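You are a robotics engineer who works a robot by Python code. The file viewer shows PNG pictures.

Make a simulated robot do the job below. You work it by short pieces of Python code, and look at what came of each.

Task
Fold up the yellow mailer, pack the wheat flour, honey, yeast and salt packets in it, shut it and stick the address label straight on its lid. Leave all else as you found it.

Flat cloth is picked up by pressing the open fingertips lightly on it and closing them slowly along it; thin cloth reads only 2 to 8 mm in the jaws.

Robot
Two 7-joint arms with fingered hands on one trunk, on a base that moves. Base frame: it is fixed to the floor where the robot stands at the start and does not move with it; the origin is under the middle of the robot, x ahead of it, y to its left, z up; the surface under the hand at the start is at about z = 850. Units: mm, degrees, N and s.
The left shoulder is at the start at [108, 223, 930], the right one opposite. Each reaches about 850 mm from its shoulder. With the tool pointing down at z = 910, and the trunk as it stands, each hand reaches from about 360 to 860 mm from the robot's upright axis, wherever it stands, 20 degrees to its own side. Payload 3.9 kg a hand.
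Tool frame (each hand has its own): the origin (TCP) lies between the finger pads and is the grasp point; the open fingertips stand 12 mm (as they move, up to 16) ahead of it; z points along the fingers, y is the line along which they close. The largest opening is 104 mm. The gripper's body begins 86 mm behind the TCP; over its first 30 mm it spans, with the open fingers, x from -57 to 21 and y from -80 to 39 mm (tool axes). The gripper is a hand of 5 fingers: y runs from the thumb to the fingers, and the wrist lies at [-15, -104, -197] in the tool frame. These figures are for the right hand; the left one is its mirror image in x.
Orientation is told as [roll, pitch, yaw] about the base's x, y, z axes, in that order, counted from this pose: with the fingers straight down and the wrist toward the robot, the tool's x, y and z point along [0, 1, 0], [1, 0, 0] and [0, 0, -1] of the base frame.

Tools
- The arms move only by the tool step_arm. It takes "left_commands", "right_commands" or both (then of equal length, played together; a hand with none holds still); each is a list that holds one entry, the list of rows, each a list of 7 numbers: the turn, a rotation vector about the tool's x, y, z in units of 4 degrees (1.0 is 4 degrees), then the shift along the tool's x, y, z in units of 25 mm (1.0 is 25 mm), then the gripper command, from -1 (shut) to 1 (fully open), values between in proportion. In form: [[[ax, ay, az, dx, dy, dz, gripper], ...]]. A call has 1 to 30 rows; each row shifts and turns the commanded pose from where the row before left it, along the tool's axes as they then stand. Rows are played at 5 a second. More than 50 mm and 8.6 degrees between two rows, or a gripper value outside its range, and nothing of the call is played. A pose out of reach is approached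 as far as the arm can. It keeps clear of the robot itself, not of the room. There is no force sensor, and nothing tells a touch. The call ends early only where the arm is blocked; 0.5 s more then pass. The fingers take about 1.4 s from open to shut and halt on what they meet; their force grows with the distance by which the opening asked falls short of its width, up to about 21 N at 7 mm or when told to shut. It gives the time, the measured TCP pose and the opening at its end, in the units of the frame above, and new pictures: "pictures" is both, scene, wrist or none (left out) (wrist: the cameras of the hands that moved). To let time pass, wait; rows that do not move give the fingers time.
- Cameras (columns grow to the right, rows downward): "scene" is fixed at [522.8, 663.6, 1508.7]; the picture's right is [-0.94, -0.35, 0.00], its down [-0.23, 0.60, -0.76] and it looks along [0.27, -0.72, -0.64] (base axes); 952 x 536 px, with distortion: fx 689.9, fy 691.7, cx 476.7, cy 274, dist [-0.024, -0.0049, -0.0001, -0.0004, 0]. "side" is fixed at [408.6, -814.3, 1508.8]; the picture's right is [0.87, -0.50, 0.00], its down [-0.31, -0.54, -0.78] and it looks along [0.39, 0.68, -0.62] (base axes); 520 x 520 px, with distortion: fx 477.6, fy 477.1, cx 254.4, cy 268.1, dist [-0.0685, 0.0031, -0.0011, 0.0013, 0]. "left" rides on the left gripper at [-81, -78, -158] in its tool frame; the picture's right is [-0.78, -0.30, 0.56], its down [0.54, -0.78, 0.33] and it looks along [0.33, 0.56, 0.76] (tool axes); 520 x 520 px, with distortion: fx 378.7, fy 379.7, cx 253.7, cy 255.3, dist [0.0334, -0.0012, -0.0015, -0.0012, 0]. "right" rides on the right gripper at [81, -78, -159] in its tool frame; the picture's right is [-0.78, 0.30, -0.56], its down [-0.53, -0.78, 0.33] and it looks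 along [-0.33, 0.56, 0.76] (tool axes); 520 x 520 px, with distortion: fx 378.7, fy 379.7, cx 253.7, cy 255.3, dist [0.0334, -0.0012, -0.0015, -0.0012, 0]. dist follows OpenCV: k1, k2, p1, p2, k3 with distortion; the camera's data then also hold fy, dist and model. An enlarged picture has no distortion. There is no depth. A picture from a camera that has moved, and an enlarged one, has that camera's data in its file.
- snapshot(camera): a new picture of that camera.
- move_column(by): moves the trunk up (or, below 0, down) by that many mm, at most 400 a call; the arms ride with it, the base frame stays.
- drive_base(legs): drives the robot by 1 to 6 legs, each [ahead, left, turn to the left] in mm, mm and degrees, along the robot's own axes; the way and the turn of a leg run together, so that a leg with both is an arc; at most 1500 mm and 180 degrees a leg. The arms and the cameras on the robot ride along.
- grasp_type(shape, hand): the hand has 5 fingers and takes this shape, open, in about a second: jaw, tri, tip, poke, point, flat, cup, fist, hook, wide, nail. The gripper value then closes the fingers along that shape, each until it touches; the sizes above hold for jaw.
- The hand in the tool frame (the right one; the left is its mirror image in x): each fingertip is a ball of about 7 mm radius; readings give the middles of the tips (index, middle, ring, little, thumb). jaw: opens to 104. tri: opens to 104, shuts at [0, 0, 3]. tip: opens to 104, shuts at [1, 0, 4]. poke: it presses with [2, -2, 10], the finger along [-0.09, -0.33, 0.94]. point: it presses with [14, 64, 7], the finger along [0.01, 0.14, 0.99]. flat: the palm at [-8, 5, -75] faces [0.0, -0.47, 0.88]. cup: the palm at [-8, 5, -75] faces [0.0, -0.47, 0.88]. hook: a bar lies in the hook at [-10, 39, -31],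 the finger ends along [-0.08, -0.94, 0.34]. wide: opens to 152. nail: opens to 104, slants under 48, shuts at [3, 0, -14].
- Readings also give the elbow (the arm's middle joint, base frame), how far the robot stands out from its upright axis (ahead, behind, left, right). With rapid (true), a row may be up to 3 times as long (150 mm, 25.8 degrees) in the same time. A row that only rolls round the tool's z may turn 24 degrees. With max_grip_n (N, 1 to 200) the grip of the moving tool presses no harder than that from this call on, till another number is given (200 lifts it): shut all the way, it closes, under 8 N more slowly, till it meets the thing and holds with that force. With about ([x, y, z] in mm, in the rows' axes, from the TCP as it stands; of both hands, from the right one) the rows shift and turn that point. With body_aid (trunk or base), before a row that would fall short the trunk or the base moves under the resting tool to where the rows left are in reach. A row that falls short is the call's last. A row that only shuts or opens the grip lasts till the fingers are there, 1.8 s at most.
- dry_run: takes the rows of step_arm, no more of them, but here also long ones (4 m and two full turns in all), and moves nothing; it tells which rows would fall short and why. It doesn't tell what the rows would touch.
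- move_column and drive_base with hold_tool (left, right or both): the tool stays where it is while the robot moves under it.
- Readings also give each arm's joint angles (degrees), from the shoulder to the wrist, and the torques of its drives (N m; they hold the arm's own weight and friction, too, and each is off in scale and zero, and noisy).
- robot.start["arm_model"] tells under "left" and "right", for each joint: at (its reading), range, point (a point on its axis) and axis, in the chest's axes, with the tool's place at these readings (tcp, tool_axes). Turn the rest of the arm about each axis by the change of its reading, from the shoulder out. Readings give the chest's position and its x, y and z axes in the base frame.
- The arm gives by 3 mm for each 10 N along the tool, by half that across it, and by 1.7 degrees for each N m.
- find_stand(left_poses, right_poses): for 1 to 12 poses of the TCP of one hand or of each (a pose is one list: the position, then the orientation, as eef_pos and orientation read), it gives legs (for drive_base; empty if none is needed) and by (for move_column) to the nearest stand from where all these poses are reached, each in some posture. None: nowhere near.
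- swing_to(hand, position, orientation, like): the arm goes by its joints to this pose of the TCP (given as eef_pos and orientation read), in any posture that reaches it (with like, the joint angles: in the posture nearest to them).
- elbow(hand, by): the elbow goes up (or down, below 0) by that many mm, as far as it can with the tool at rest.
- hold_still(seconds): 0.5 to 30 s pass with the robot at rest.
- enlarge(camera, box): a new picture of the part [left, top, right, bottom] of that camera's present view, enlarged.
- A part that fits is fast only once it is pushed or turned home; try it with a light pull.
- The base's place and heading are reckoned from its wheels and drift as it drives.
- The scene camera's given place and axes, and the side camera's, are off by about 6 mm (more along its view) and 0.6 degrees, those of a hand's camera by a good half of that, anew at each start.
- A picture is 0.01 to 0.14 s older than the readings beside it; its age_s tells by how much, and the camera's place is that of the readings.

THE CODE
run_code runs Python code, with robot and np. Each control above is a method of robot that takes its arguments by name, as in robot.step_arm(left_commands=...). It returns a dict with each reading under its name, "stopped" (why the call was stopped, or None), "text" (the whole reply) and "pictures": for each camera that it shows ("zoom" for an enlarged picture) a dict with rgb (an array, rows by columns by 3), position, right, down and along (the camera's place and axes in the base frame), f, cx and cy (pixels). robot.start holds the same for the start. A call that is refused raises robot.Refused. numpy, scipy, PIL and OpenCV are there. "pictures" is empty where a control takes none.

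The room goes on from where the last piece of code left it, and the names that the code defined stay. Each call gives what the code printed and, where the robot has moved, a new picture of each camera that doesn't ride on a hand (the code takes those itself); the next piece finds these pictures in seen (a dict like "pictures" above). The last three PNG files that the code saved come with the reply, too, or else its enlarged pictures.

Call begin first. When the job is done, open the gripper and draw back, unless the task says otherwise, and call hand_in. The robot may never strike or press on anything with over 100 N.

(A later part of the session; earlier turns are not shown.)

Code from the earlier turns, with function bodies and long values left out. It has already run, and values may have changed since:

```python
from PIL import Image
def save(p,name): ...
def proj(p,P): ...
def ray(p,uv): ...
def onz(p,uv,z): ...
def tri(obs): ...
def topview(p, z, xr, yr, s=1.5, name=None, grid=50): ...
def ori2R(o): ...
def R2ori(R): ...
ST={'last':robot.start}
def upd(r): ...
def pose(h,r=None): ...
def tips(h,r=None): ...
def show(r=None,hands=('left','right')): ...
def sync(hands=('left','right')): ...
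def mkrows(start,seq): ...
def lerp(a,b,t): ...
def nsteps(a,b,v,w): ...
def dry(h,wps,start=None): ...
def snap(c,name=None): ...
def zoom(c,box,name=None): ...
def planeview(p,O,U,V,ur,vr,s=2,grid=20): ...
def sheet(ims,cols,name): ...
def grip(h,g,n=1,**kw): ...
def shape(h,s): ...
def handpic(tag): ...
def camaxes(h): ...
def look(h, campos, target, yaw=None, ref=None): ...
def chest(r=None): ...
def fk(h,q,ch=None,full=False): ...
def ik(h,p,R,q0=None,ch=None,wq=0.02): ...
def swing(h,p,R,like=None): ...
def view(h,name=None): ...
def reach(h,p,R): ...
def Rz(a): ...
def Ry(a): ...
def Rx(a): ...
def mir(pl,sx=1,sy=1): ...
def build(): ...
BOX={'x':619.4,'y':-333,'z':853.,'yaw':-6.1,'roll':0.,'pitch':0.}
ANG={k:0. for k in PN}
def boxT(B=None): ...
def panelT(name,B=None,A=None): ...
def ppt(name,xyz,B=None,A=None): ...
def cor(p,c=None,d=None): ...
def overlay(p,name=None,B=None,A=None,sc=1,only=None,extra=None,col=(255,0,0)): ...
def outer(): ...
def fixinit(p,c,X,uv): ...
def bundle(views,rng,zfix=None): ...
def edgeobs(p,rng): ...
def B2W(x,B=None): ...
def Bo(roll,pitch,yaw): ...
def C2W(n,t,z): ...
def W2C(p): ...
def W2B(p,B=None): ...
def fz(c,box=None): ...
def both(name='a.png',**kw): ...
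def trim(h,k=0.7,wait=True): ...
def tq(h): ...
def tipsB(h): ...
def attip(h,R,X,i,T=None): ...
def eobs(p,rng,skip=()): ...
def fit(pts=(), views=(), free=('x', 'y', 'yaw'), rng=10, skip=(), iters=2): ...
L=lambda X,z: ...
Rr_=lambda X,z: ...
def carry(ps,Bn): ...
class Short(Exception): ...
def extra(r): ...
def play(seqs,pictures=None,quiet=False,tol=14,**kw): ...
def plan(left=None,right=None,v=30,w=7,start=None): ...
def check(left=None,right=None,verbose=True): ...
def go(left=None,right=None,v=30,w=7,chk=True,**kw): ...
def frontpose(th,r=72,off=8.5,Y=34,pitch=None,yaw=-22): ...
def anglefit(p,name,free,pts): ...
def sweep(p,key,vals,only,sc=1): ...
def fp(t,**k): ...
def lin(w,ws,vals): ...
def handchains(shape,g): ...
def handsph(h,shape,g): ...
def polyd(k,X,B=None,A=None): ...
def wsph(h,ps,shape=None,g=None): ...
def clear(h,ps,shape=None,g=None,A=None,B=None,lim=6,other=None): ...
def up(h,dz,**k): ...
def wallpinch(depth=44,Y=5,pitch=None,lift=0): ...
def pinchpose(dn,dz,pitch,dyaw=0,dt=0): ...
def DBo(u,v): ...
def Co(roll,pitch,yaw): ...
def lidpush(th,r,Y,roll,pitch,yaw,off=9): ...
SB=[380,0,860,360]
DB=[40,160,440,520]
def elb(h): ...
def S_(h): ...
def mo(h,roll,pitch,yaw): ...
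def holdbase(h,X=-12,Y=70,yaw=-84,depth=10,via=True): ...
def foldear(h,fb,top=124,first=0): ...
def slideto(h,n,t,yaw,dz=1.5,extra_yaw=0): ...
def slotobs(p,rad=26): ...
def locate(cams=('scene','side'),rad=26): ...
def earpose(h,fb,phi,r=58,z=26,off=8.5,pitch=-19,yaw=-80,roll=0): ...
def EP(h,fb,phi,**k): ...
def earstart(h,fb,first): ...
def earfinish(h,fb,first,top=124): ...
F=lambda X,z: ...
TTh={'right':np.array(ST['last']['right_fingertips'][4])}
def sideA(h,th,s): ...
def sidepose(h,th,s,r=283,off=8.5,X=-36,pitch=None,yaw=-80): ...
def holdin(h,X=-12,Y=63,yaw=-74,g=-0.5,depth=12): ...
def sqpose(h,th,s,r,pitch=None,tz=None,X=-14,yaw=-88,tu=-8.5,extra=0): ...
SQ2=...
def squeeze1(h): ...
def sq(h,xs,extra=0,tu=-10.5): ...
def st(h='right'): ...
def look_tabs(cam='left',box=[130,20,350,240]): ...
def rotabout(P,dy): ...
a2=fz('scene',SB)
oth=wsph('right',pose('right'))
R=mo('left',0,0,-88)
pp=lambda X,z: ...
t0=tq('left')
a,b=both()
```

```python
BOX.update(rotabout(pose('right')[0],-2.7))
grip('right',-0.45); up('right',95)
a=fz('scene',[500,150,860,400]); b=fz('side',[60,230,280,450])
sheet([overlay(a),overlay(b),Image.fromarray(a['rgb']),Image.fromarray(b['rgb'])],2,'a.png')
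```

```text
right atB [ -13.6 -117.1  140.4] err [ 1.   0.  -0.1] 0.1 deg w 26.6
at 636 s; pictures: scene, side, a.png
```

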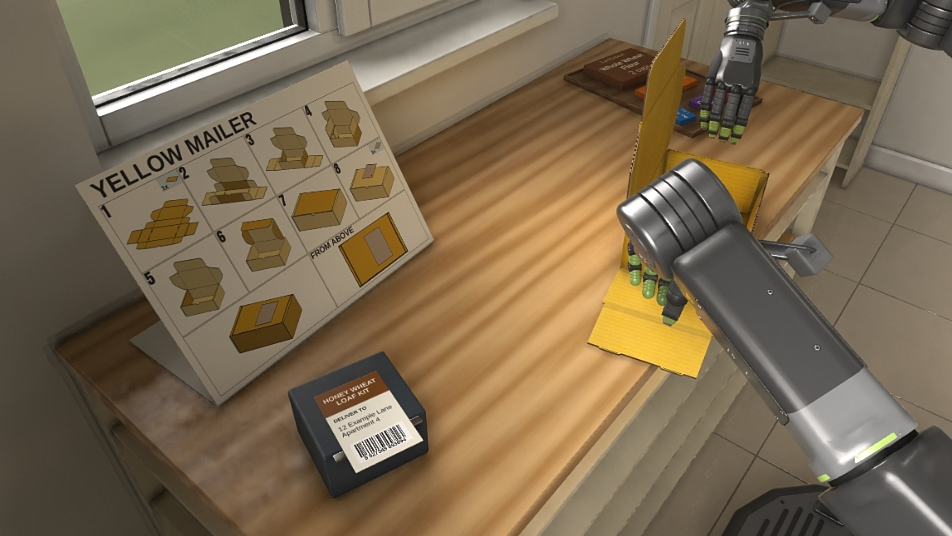

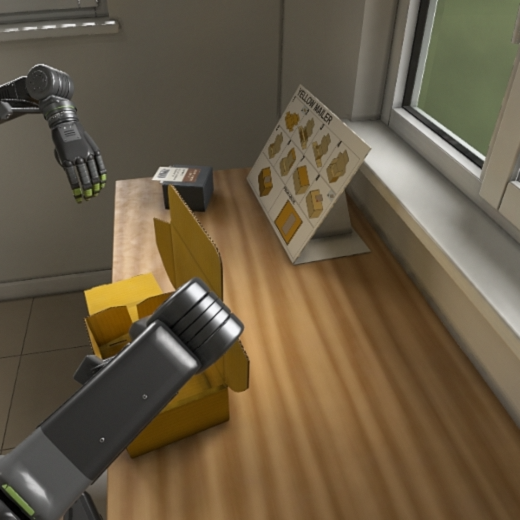

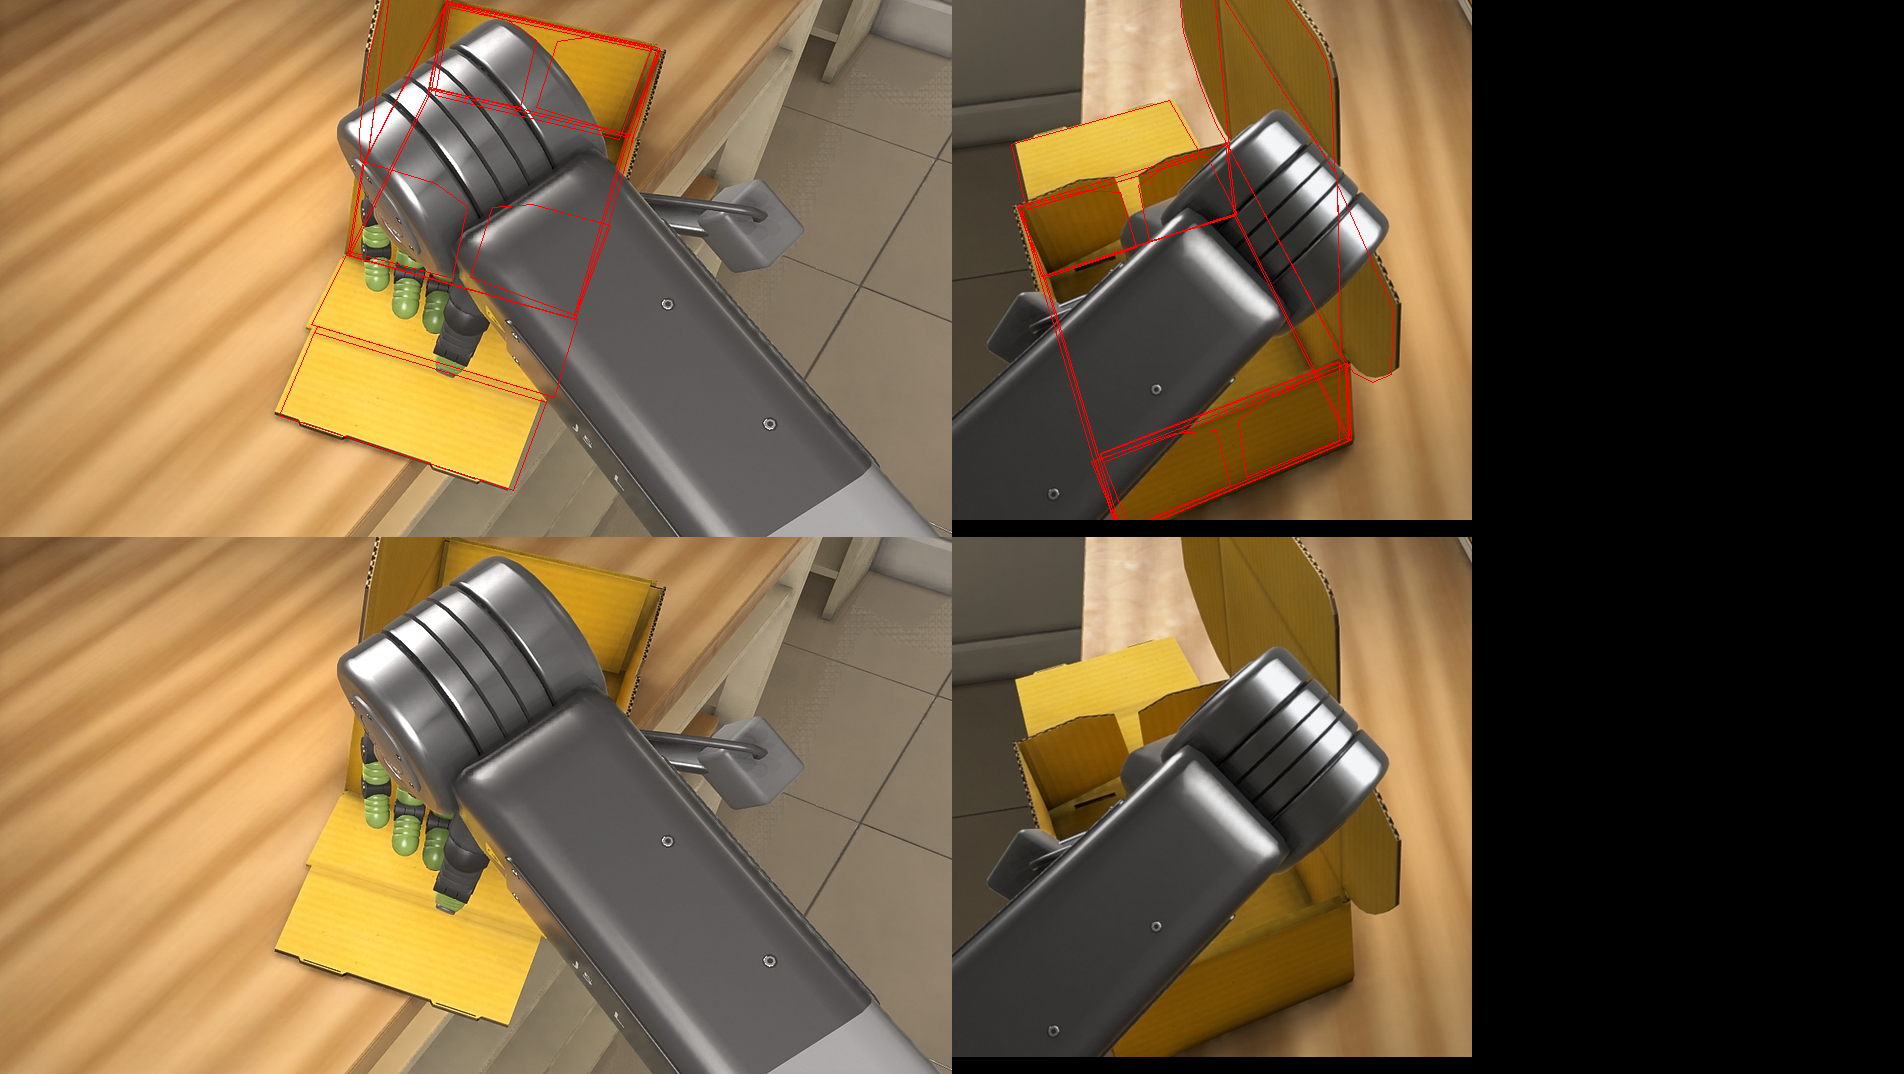

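```python
fit(pts=[(a,'innerL',(73.3,295),(276,411)),(a,'innerL',(-73.3,295),(510,487)),(a,'sideL',(80.5,204.3),(306,327)),(b,'innerL',(73.3,295),(220,100)),(b,'innerL',(-73.3,295),(63,144)),(b,'base',(81,-124,-2),(402,442))],free=('x','y','yaw'))
ANG.update(front=85,lid=-1.5)
print(W2C(B2W([0,0,0])),W2C(B2W([-36,283,0])))
TTh['left']=TTh['right']*[-1,1,1]
Rr=mo('right',0,0,-74); oth=wsph('right',(B2W([-12,-63,10.8]),Rr),'jaw',-0.5)
for X in (-36,-50):
  for th,s,kw in [(0,0,dict(r=316,off=13)),(0,0,dict(off=12.5)),(3,0,{}),(12,1,{})]:
    ps=sidepose('left',th,s,X=X,**kw); print(X,th,kw,clear('left',ps,'nail',-0.12,A=sideA('left',th,s),other=oth,lim=10))
for th,s,kw in [(25,3,{}),(40,5,{}),(55,7,{}),(70,8,{}),(85,9,{}),(89,20,{}),(89,35,{}),(89,50,{}),(89,65,dict(r=280)),(89,80,dict(r=275)),(89,92,dict(r=270,pitch=-8))]:
    ps=sidepose('left',th,s,**kw); q,e,er=ik('left',*ps); print(th,s,clear('left',ps,'nail',-0.12,A=sideA('left',th,s),other=oth),q.round(0),round(e,1))
```

```text
{'x': 524.0, 'y': -287.0, 'yaw': -4.2} n [] med res 1.23 [-0.7  2.  -0.8  2.   2.  -4.1  0.1 -0.6 -1.  -0.4  1.8  1.5]
[ 586.3 -115.1  853.3] [485.7 151.8 853.3]
-36 0 {'r': 316, 'off': 13} ['index3-innerL(in) 7']
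-36 0 {'off': 12.5} ['index3-innerL(in) 8', 'middle2-innerL(in) 10', 'middle3-innerL(in) 10', 'thumb2-innerL(out) 4', 'thumb3-innerL(out) 2']
-36 3 {} ['thumb2-innerL(out) 3', 'thumb3-innerL(out) -2']
-36 12 {} ['thumb2-innerL(out) 5', 'thumb3-innerL(out) -2']
-50 0 {'r': 316, 'off': 13} ['index3-innerL(in) 7']
-50 0 {'off': 12.5} ['index3-innerL(in) 8', 'middle2-innerL(in) 10', 'middle3-innerL(in) 10', 'thumb2-innerL(out) 4', 'thumb3-innerL(out) 2']
-50 3 {} ['thumb2-innerL(out) 3', 'thumb3-innerL(out) -2']
-50 12 {} ['thumb2-innerL(out) 5', 'thumb3-innerL(out) -2']
25 3 ['thumb3-innerL(out) -2'] [ 56.  80. -57. 121. 118. -41. -45.] 0.0
40 5 ['thumb3-innerL(out) -2'] [ 64.  74. -55. 122. 108. -51. -28.] 0.0
55 7 ['thumb3-innerL(out) -1'] [ 72.  65. -55. 121. 100. -61. -15.] 0.0
70 8 ['thumb3-innerL(out) -1'] [ 80.  55. -58. 119.  95. -68.  -5.] 0.0
85 9 ['thumb3-innerL(out) -0'] [ 83.  47. -61. 116.  91. -69.   1.] 0.0
89 20 ['thumb3-innerL(out) 0'] [ 84.  42. -62. 114.  88. -70.   3.] 0.0
89 35 ['thumb3-innerL(out) 1'] [ 84.  39. -63. 113.  86. -69.   5.] 0.0
89 50 ['thumb3-innerL(out) 1'] [ 82.  36. -64. 112.  83. -69.   6.] 0.0
89 65 ['thumb3-innerL(out) 2'] [ 80.  34. -64. 111.  80. -69.   6.] 0.0
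89 80 ['thumb3-innerL(out) 2', 'index2-OTHER palm 16'] [ 78.  34. -64. 111.  78. -68.   6.] 0.0
89 92 ['thumb2-innerL(out) 3', 'thumb3-innerL(out) 2', 'index2-OTHER index1 13'] [ 74.  35. -63. 112.  75. -65.   4.] 0.0
at 636 s; pictures: none, as the robot has not moved
```

```python
holdin('right')
l=fz('left'); l2=fz('left',[130,20,400,290]); r_=fz('right')
sheet([overlay(l),overlay(l2),overlay(r_)],3,'a.png')
```

```text
right atB [-11.3 -61.9  33.2] err [0.7 1.1 0.4] 0.2 deg w 25.1
right atB [-12.  -62.5  11.3] err [-0.   0.5 12.5] 0.2 deg w 29.4
hold [-10.5  -0.4  -8.1   0.2  -1.4  -1.   -0.3]
at 640 s; pictures: scene, side, a.png
```

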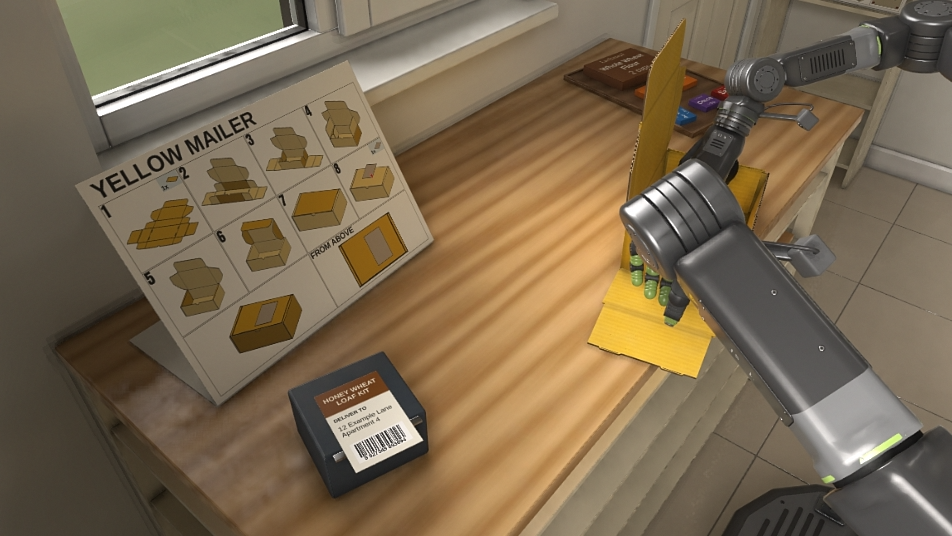

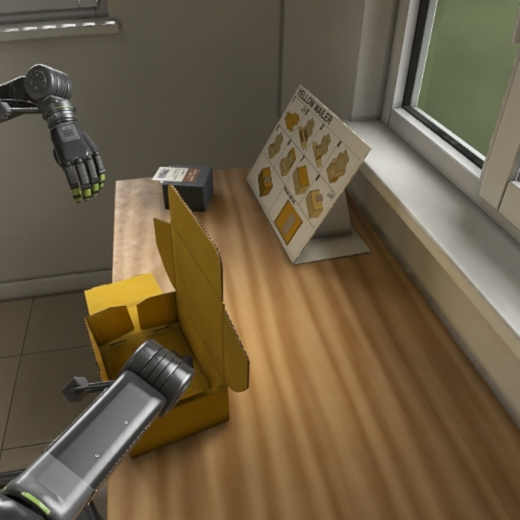

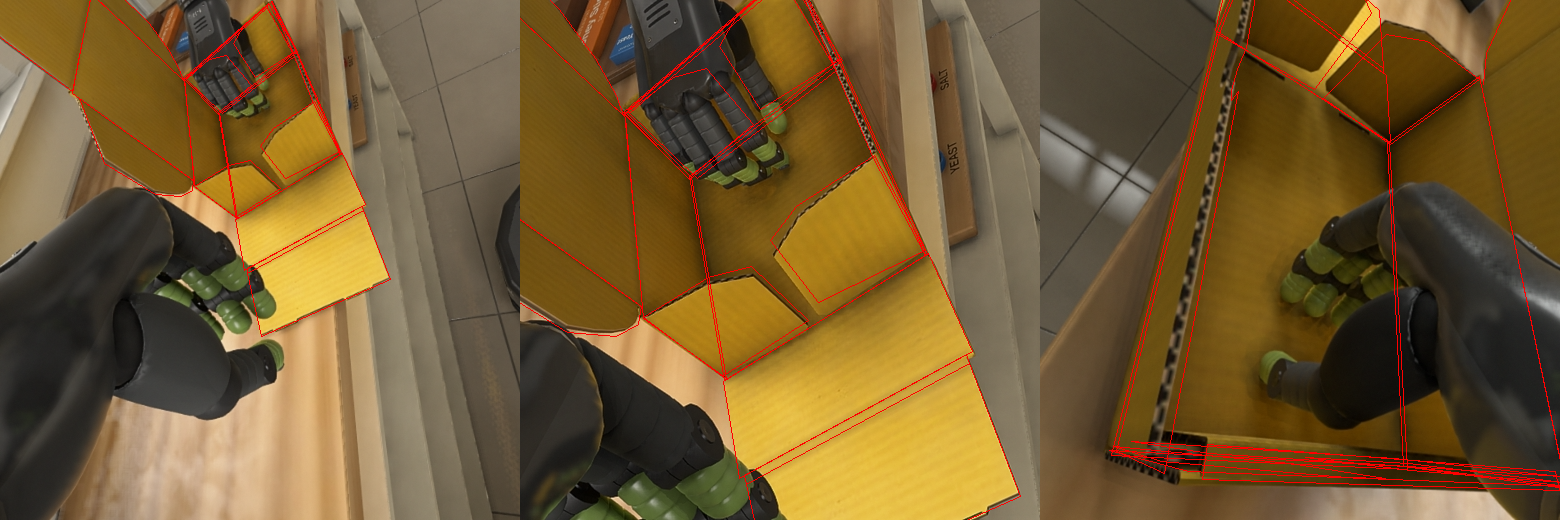

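```python
ANG.update(front=87.5,fearL=88,dustL=8)
h='left'
shape(h,'nail'); grip(h,-0.12); TTh[h]=np.array(ST['last'][h+'_fingertips'][4]); print(TTh)
s0=sidepose(h,0,0,r=316,off=13,X=-46)
go(left=[(s0[0]+[0,0,110],s0[1]),(s0[0]+[0,0,35],s0[1])]); trim(h)
go(left=s0,v=12); print(tipsB(h))
l=fz('left'); sheet([overlay(l),overlay(fz('scene',[500,250,860,500]))],2,'a.png')
```

```text
{'right': array([  0.9, -30.5, -12.8]), 'left': array([ -0.7, -30.5, -14.7])}
left atB [-39.9 282.2  22.2] err [-0.5 -0.5  1. ] 0.2 deg w 45.5
left atB [-39.5 281.6 -13.2] err [-0.1 -1.2  0.6] 0.1 deg w 45.5
[[-36.9 261.7  13.7]
 [-35.1 307.8  27.2]
 [-19.9 316.5  32.4]
 [-10.  323.1  37.8]
 [-46.1 314.8 -14. ]]
at 648 s; pictures: scene, side, a.png
```

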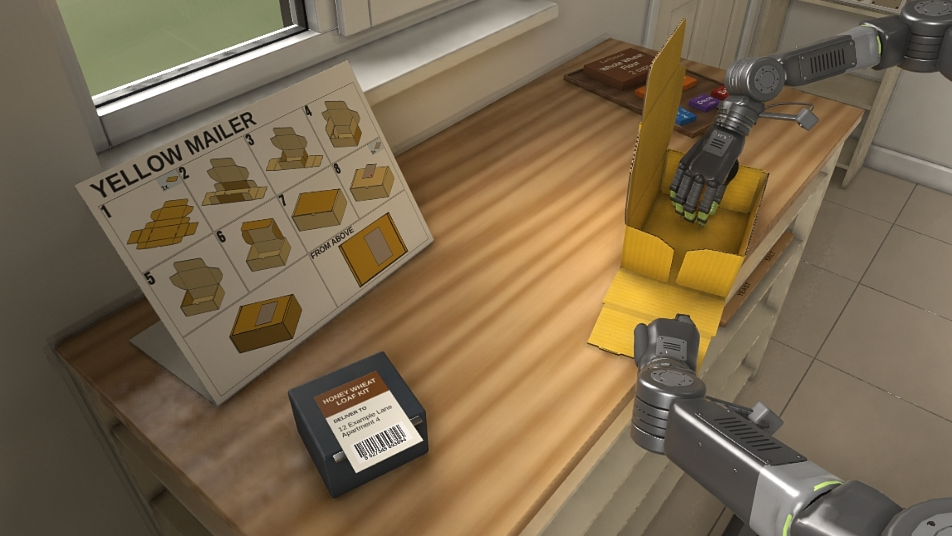

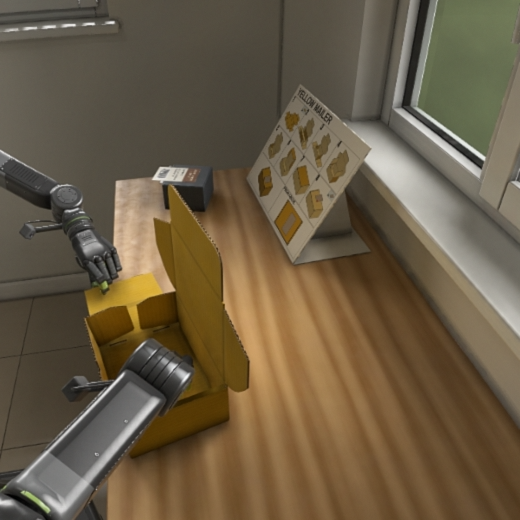

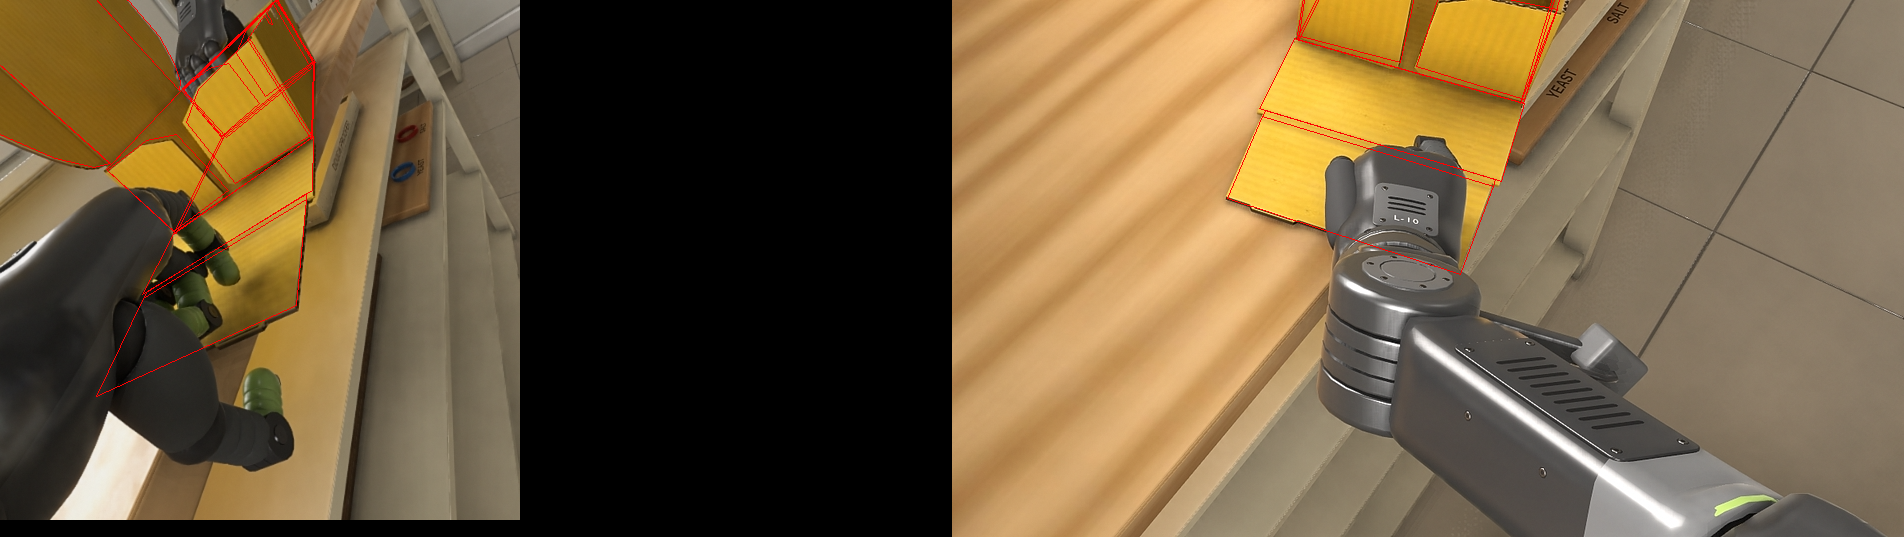

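```python
go(left=sidepose(h,0,0,off=12.5,X=-46),v=8)
go(left=[sidepose(h,3,0,X=-46),sidepose(h,12,1,X=-46),sidepose(h,25,3,X=-42),sidepose(h,40,5,X=-38),sidepose(h,55,7)],v=10,w=4)
ANG.update(sideA(h,55,7))
l=fz('left'); sheet([overlay(l),overlay(fz('side',[40,170,280,410])),overlay(fz('right'))],3,'a.png')
```

```text
left atB [-38.5 249.8 -15.1] err [ 0.9 -0.  -1.8] 0.1 deg w 45.5
left atB [-30.1 182.8 123. ] err [-0.5  1.   0.4] 0.4 deg w 45.5
at 654 s; pictures: scene, side, a.png
```

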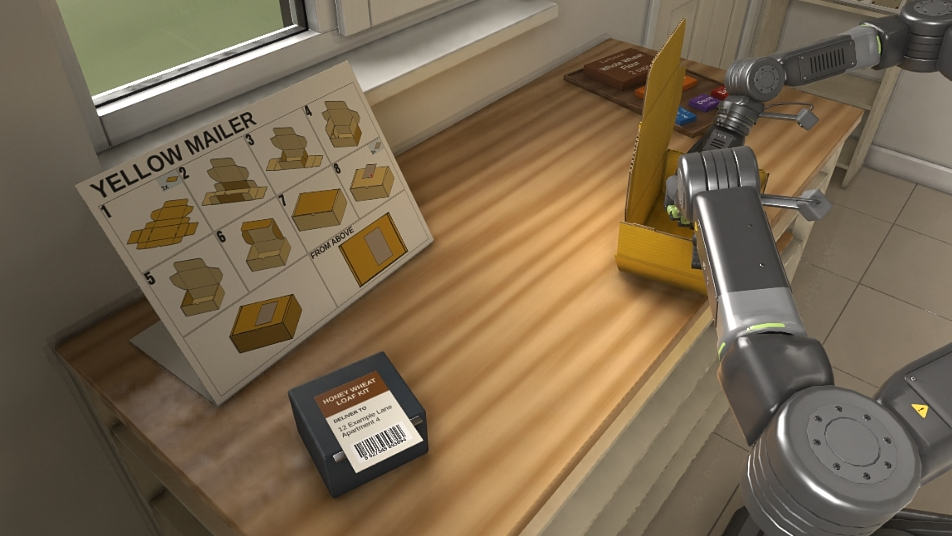

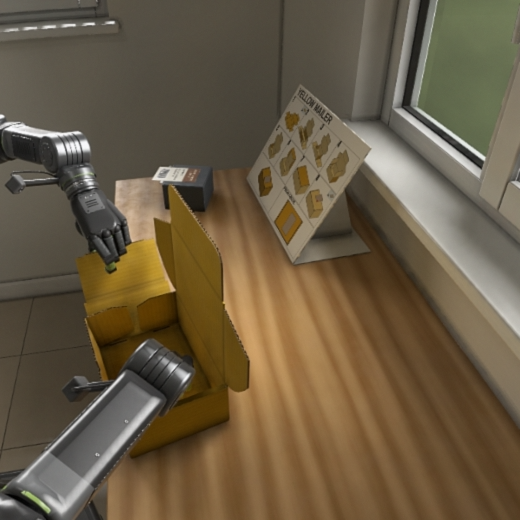

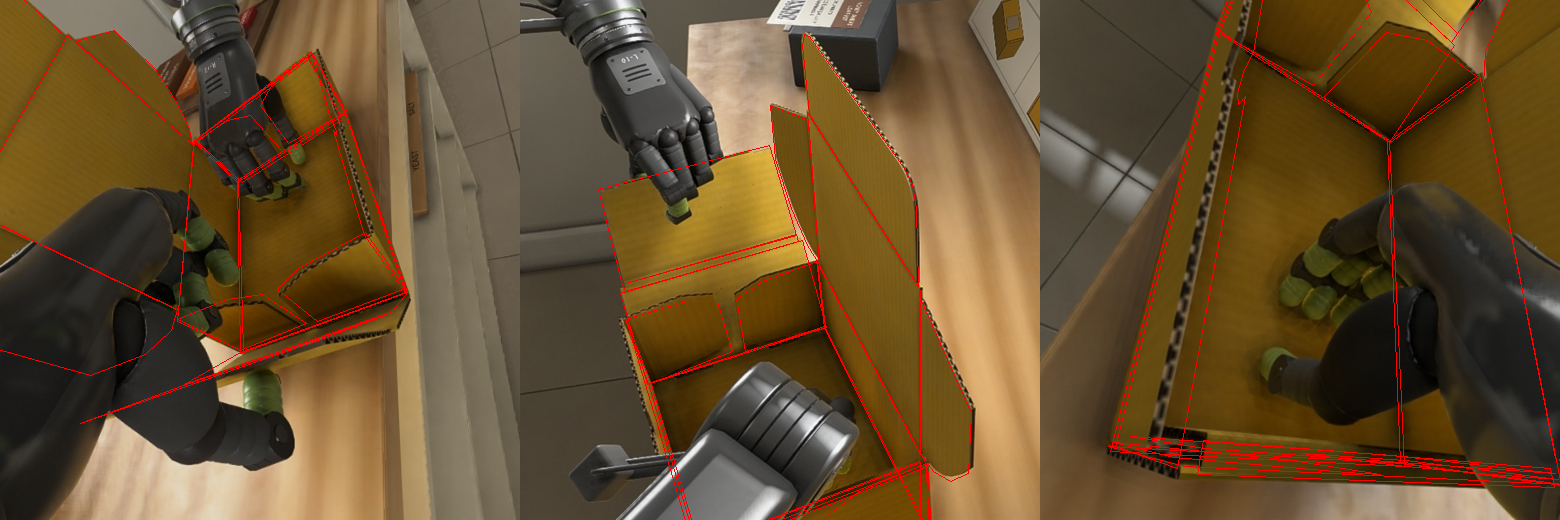

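```python
print(W2B(ppt('dustL',[(228.5,186.4),(191.9,161.5),(283,186.4)])))
b0=fz('side',[130,190,230,290])
go(left=[sidepose(h,63,8),sidepose(h,70,8)],v=6,w=4); b1=fz('side',[130,190,230,290]); s1=fz('scene',[590,150,750,270])
go(left=[sidepose(h,77,8)],v=6,w=4); b2=fz('side',[130,190,230,290])
sheet([Image.fromarray(x['rgb']) for x in (b0,b1,b2)],3,'a.png'); save(s1,'b.png')
```

```text
[[ 72.  185.5 147.9]
 [ 73.8 160.8 111.2]
 [ 74.3 185.5 202.3]]
left atB [-28.8 144.6 138.8] err [ 1.   0.8 -1.2] 0.2 deg w 44.6
left atB [-28.6 126.3 144.4] err [ 1.1  1.4 -0.6] 0.5 deg w 45.8
at 657 s; pictures: scene, side, a.png, b.png
```

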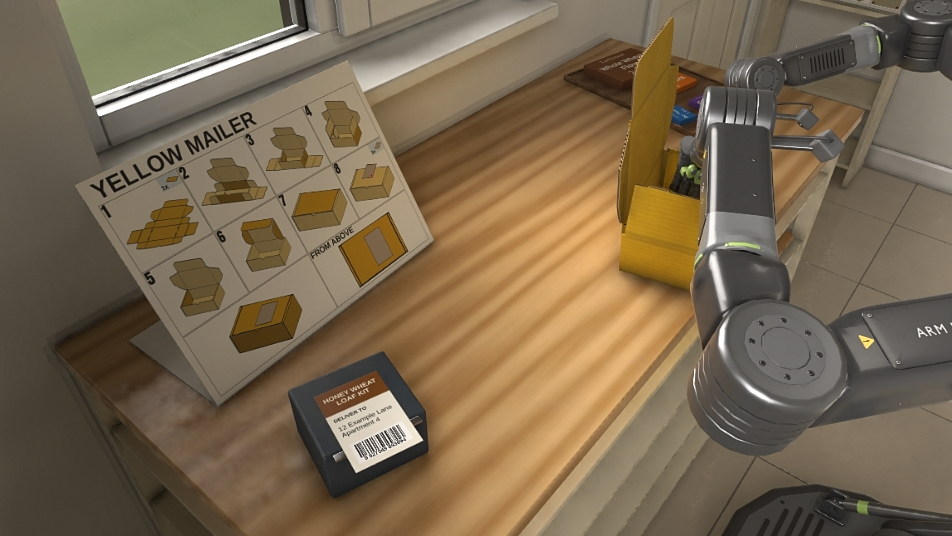

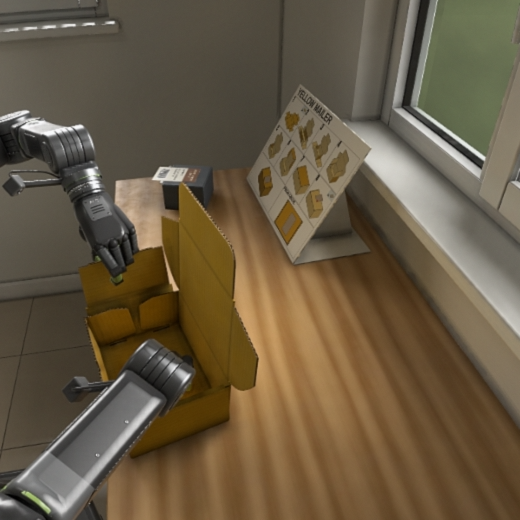

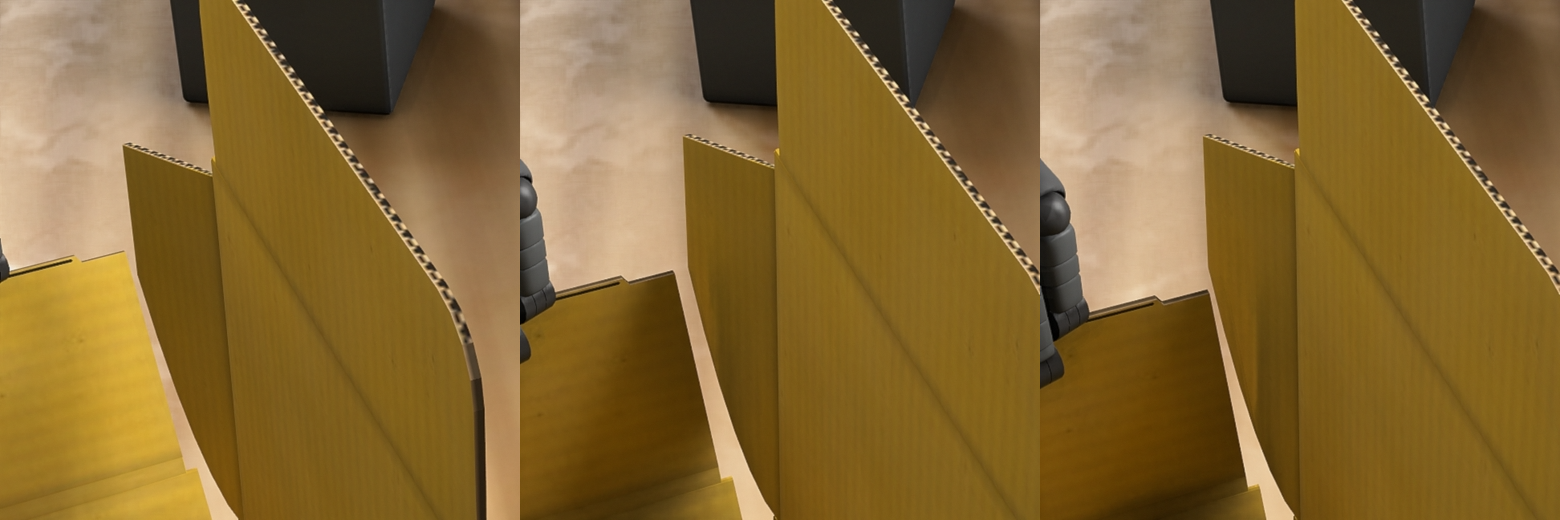

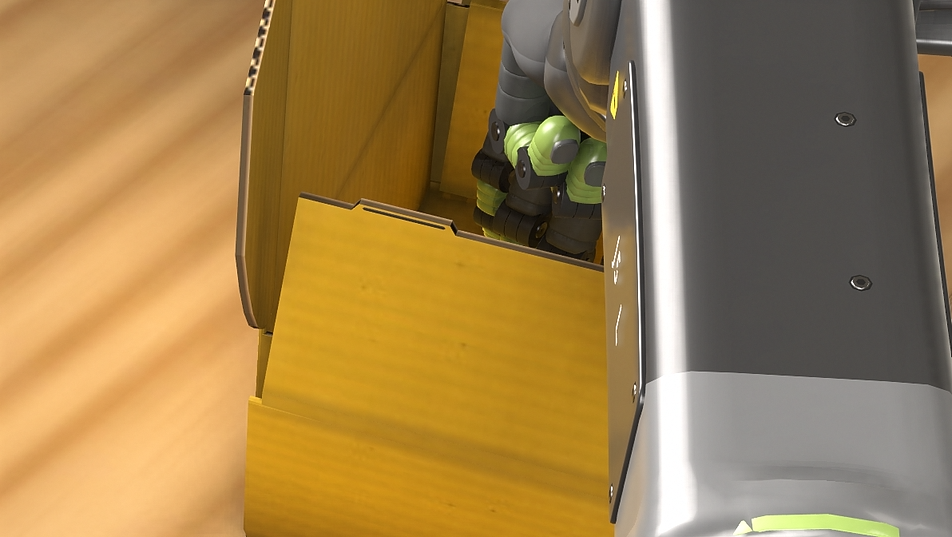

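```python
ANG.update(lid=-8)
go(left=[sidepose(h,85,9),sidepose(h,89,20),sidepose(h,89,35),sidepose(h,89,50)],v=8,w=4); ANG.update(sideA(h,89,50))
b0=overlay(fz('side',[40,170,280,410])); l0=overlay(fz('left'))
go(left=[sidepose(h,89,65,r=280),sidepose(h,89,80,r=275),sidepose(h,89,92,r=270,pitch=-8)],v=8,w=4); ANG.update(sideA(h,89,92))
sheet([b0,l0,overlay(fz('right')),overlay(fz('side',[40,170,280,410])),overlay(fz('left'))],3,'a.png')
```

```text
left atB [-28.2  38.6 129.4] err [ 1.6 -1.9  0.5] 0.4 deg w 45.3
left atB [-28.4  26.3  82. ] err [ 1.3 -1.4 -0.7] 0.5 deg w 44.9
at 663 s; pictures: scene, side, a.png
```

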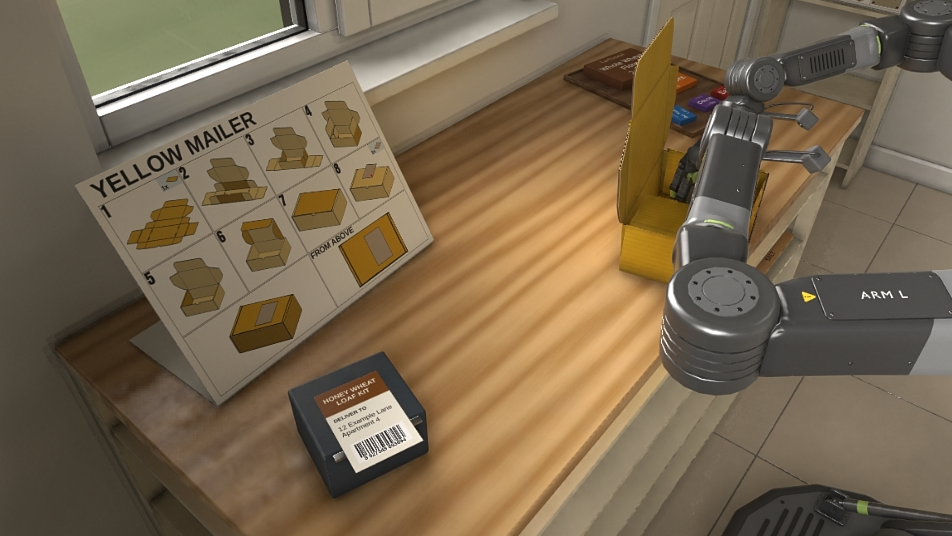

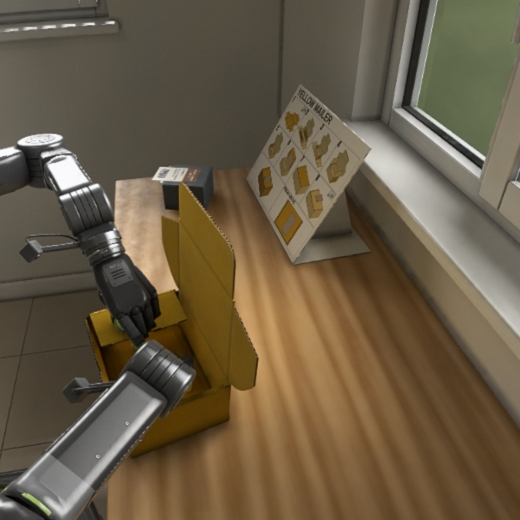

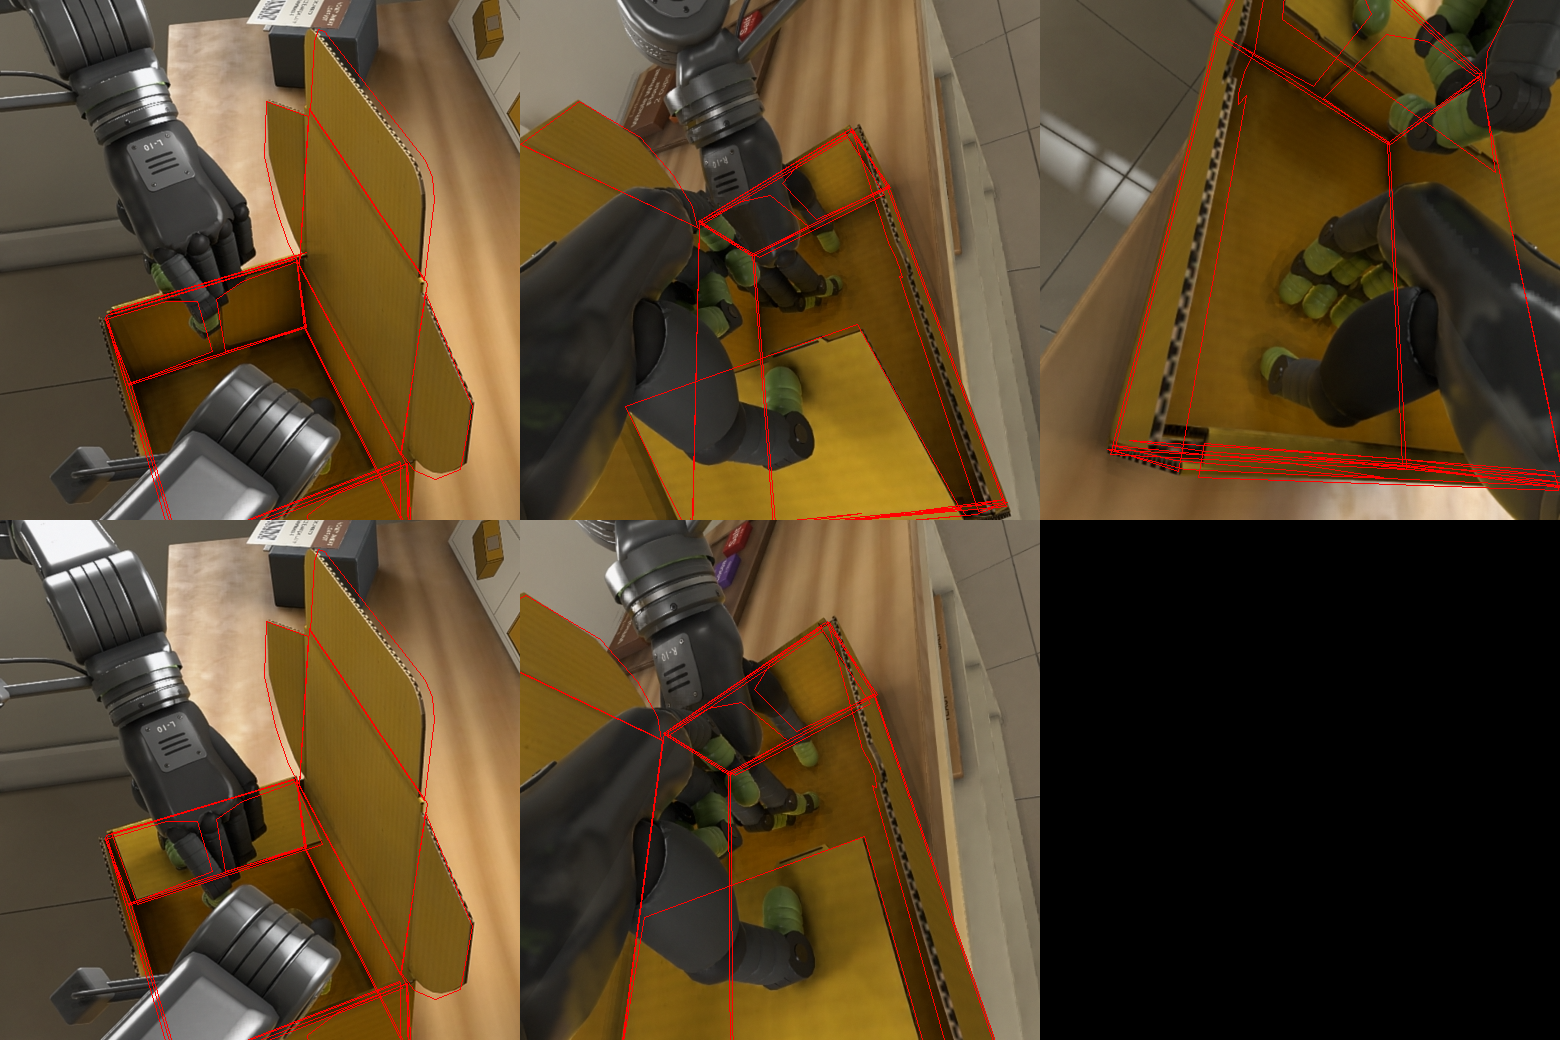

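```python
ANG.update(lid=-7)
go(left=[sidepose(h,85,70,r=278),sidepose(h,75,55,r=283),attip(h,mo(h,0,-5,-80),B2W([-36,100,195]),4,TTh[h])],v=12,w=5)
ANG.update(sideA(h,57,59))
sheet([overlay(fz('side',[40,170,280,410])),overlay(fz('left')),overlay(fz('right'))],3,'a.png')
```

```text
left atB [-28.2  68.1 181.3] err [ 1.6 -0.8 -1.7] 0.4 deg w 44.5
at 666 s; pictures: scene, side, a.png
```

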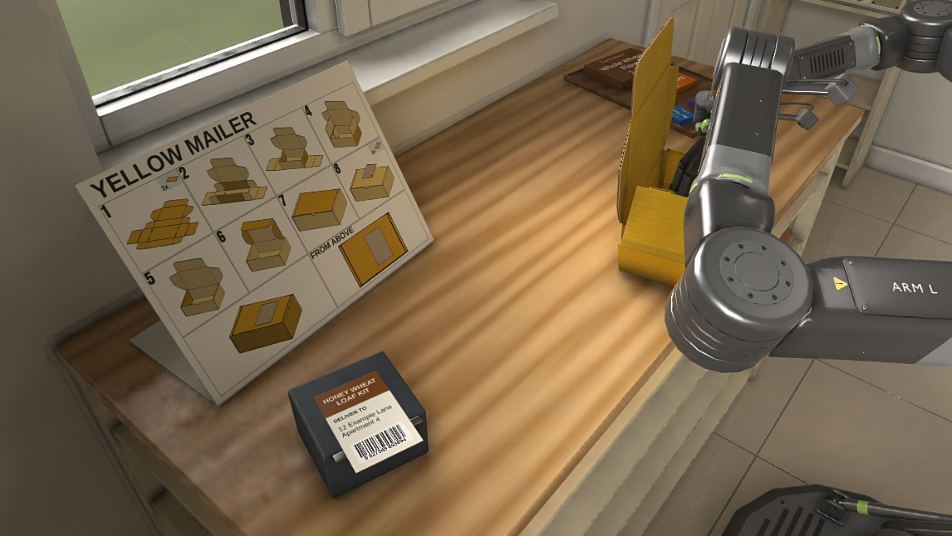

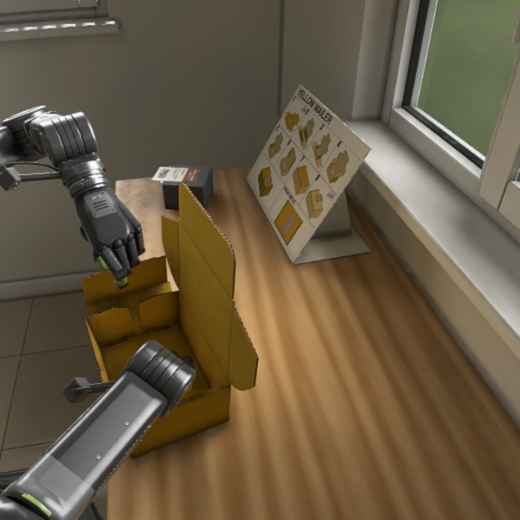

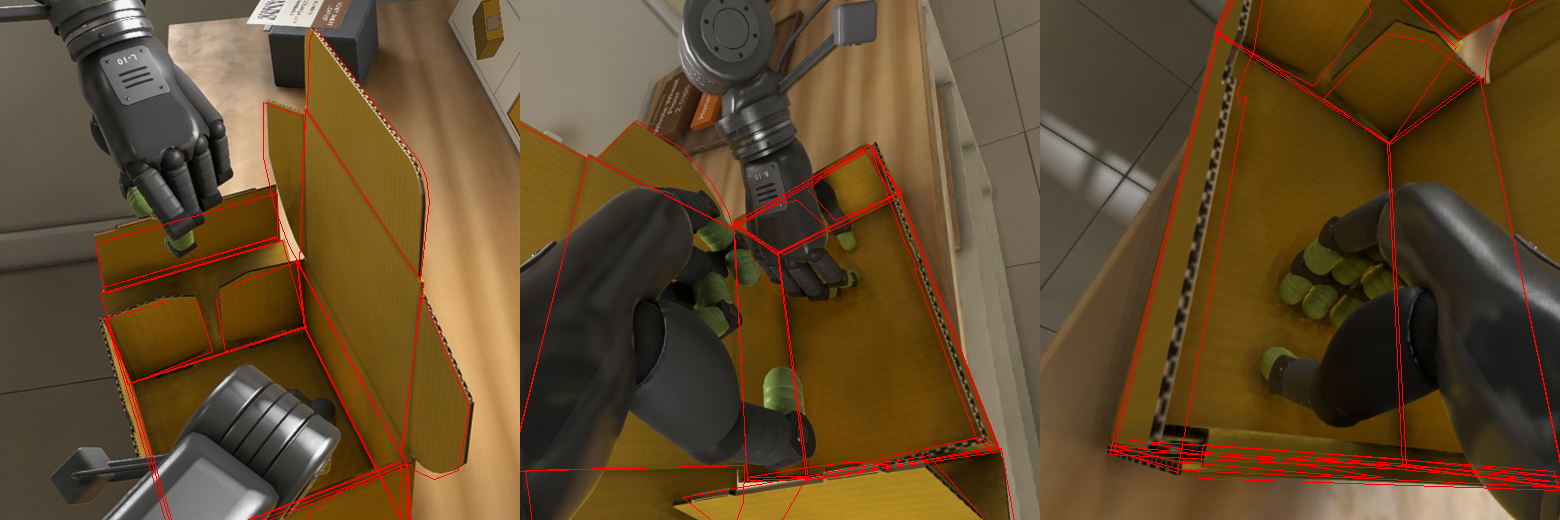

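```python
squeeze1(h)
i1=[overlay(fz('side',[40,170,280,410])),overlay(fz('left')),overlay(fz('right'))]
sq(h,SQ2[1:4])
i2=[overlay(fz('side',[40,170,280,410])),overlay(fz('left')),overlay(fz('right'))]
sheet(i1+i2,3,'a.png')
```

```text
left atB [-29.2 190.3 196.9] err [ 0.7  1.4 -1.1] 0.4 deg w 44.5
left atB [-12.7 229.7 110.1] err [ 1.4  0.6 -0.7] 0.1 deg w 94.7
left atB [-11.9 110.4  79.2] err [ 2.1 -0.9  0.7] 0.3 deg w 99.5
left atB [-11.6  98.3  75.5] err [ 2.5  3.5 -2.4] 0.4 deg w 51.7
[[-15.2  66.3  83.4]
 [  1.   62.2  85.9]
 [ 17.   59.1  89.8]
 [ 32.9  64.  102.9]
 [-11.8 125.6  60.5]]
left atB [-12.1  98.7  53.5] err [ 1.9 -1.   0.8] 0.1 deg w 47.8
[-16.8  68.5  50.    0.9  63.6  50.   16.2  71.3  54.3 -12.8 125.6  50.1] [11.4 -0.4  7.7 -0.  -0.1  0.5  0.1]
at 680 s; pictures: scene, side, a.png
```

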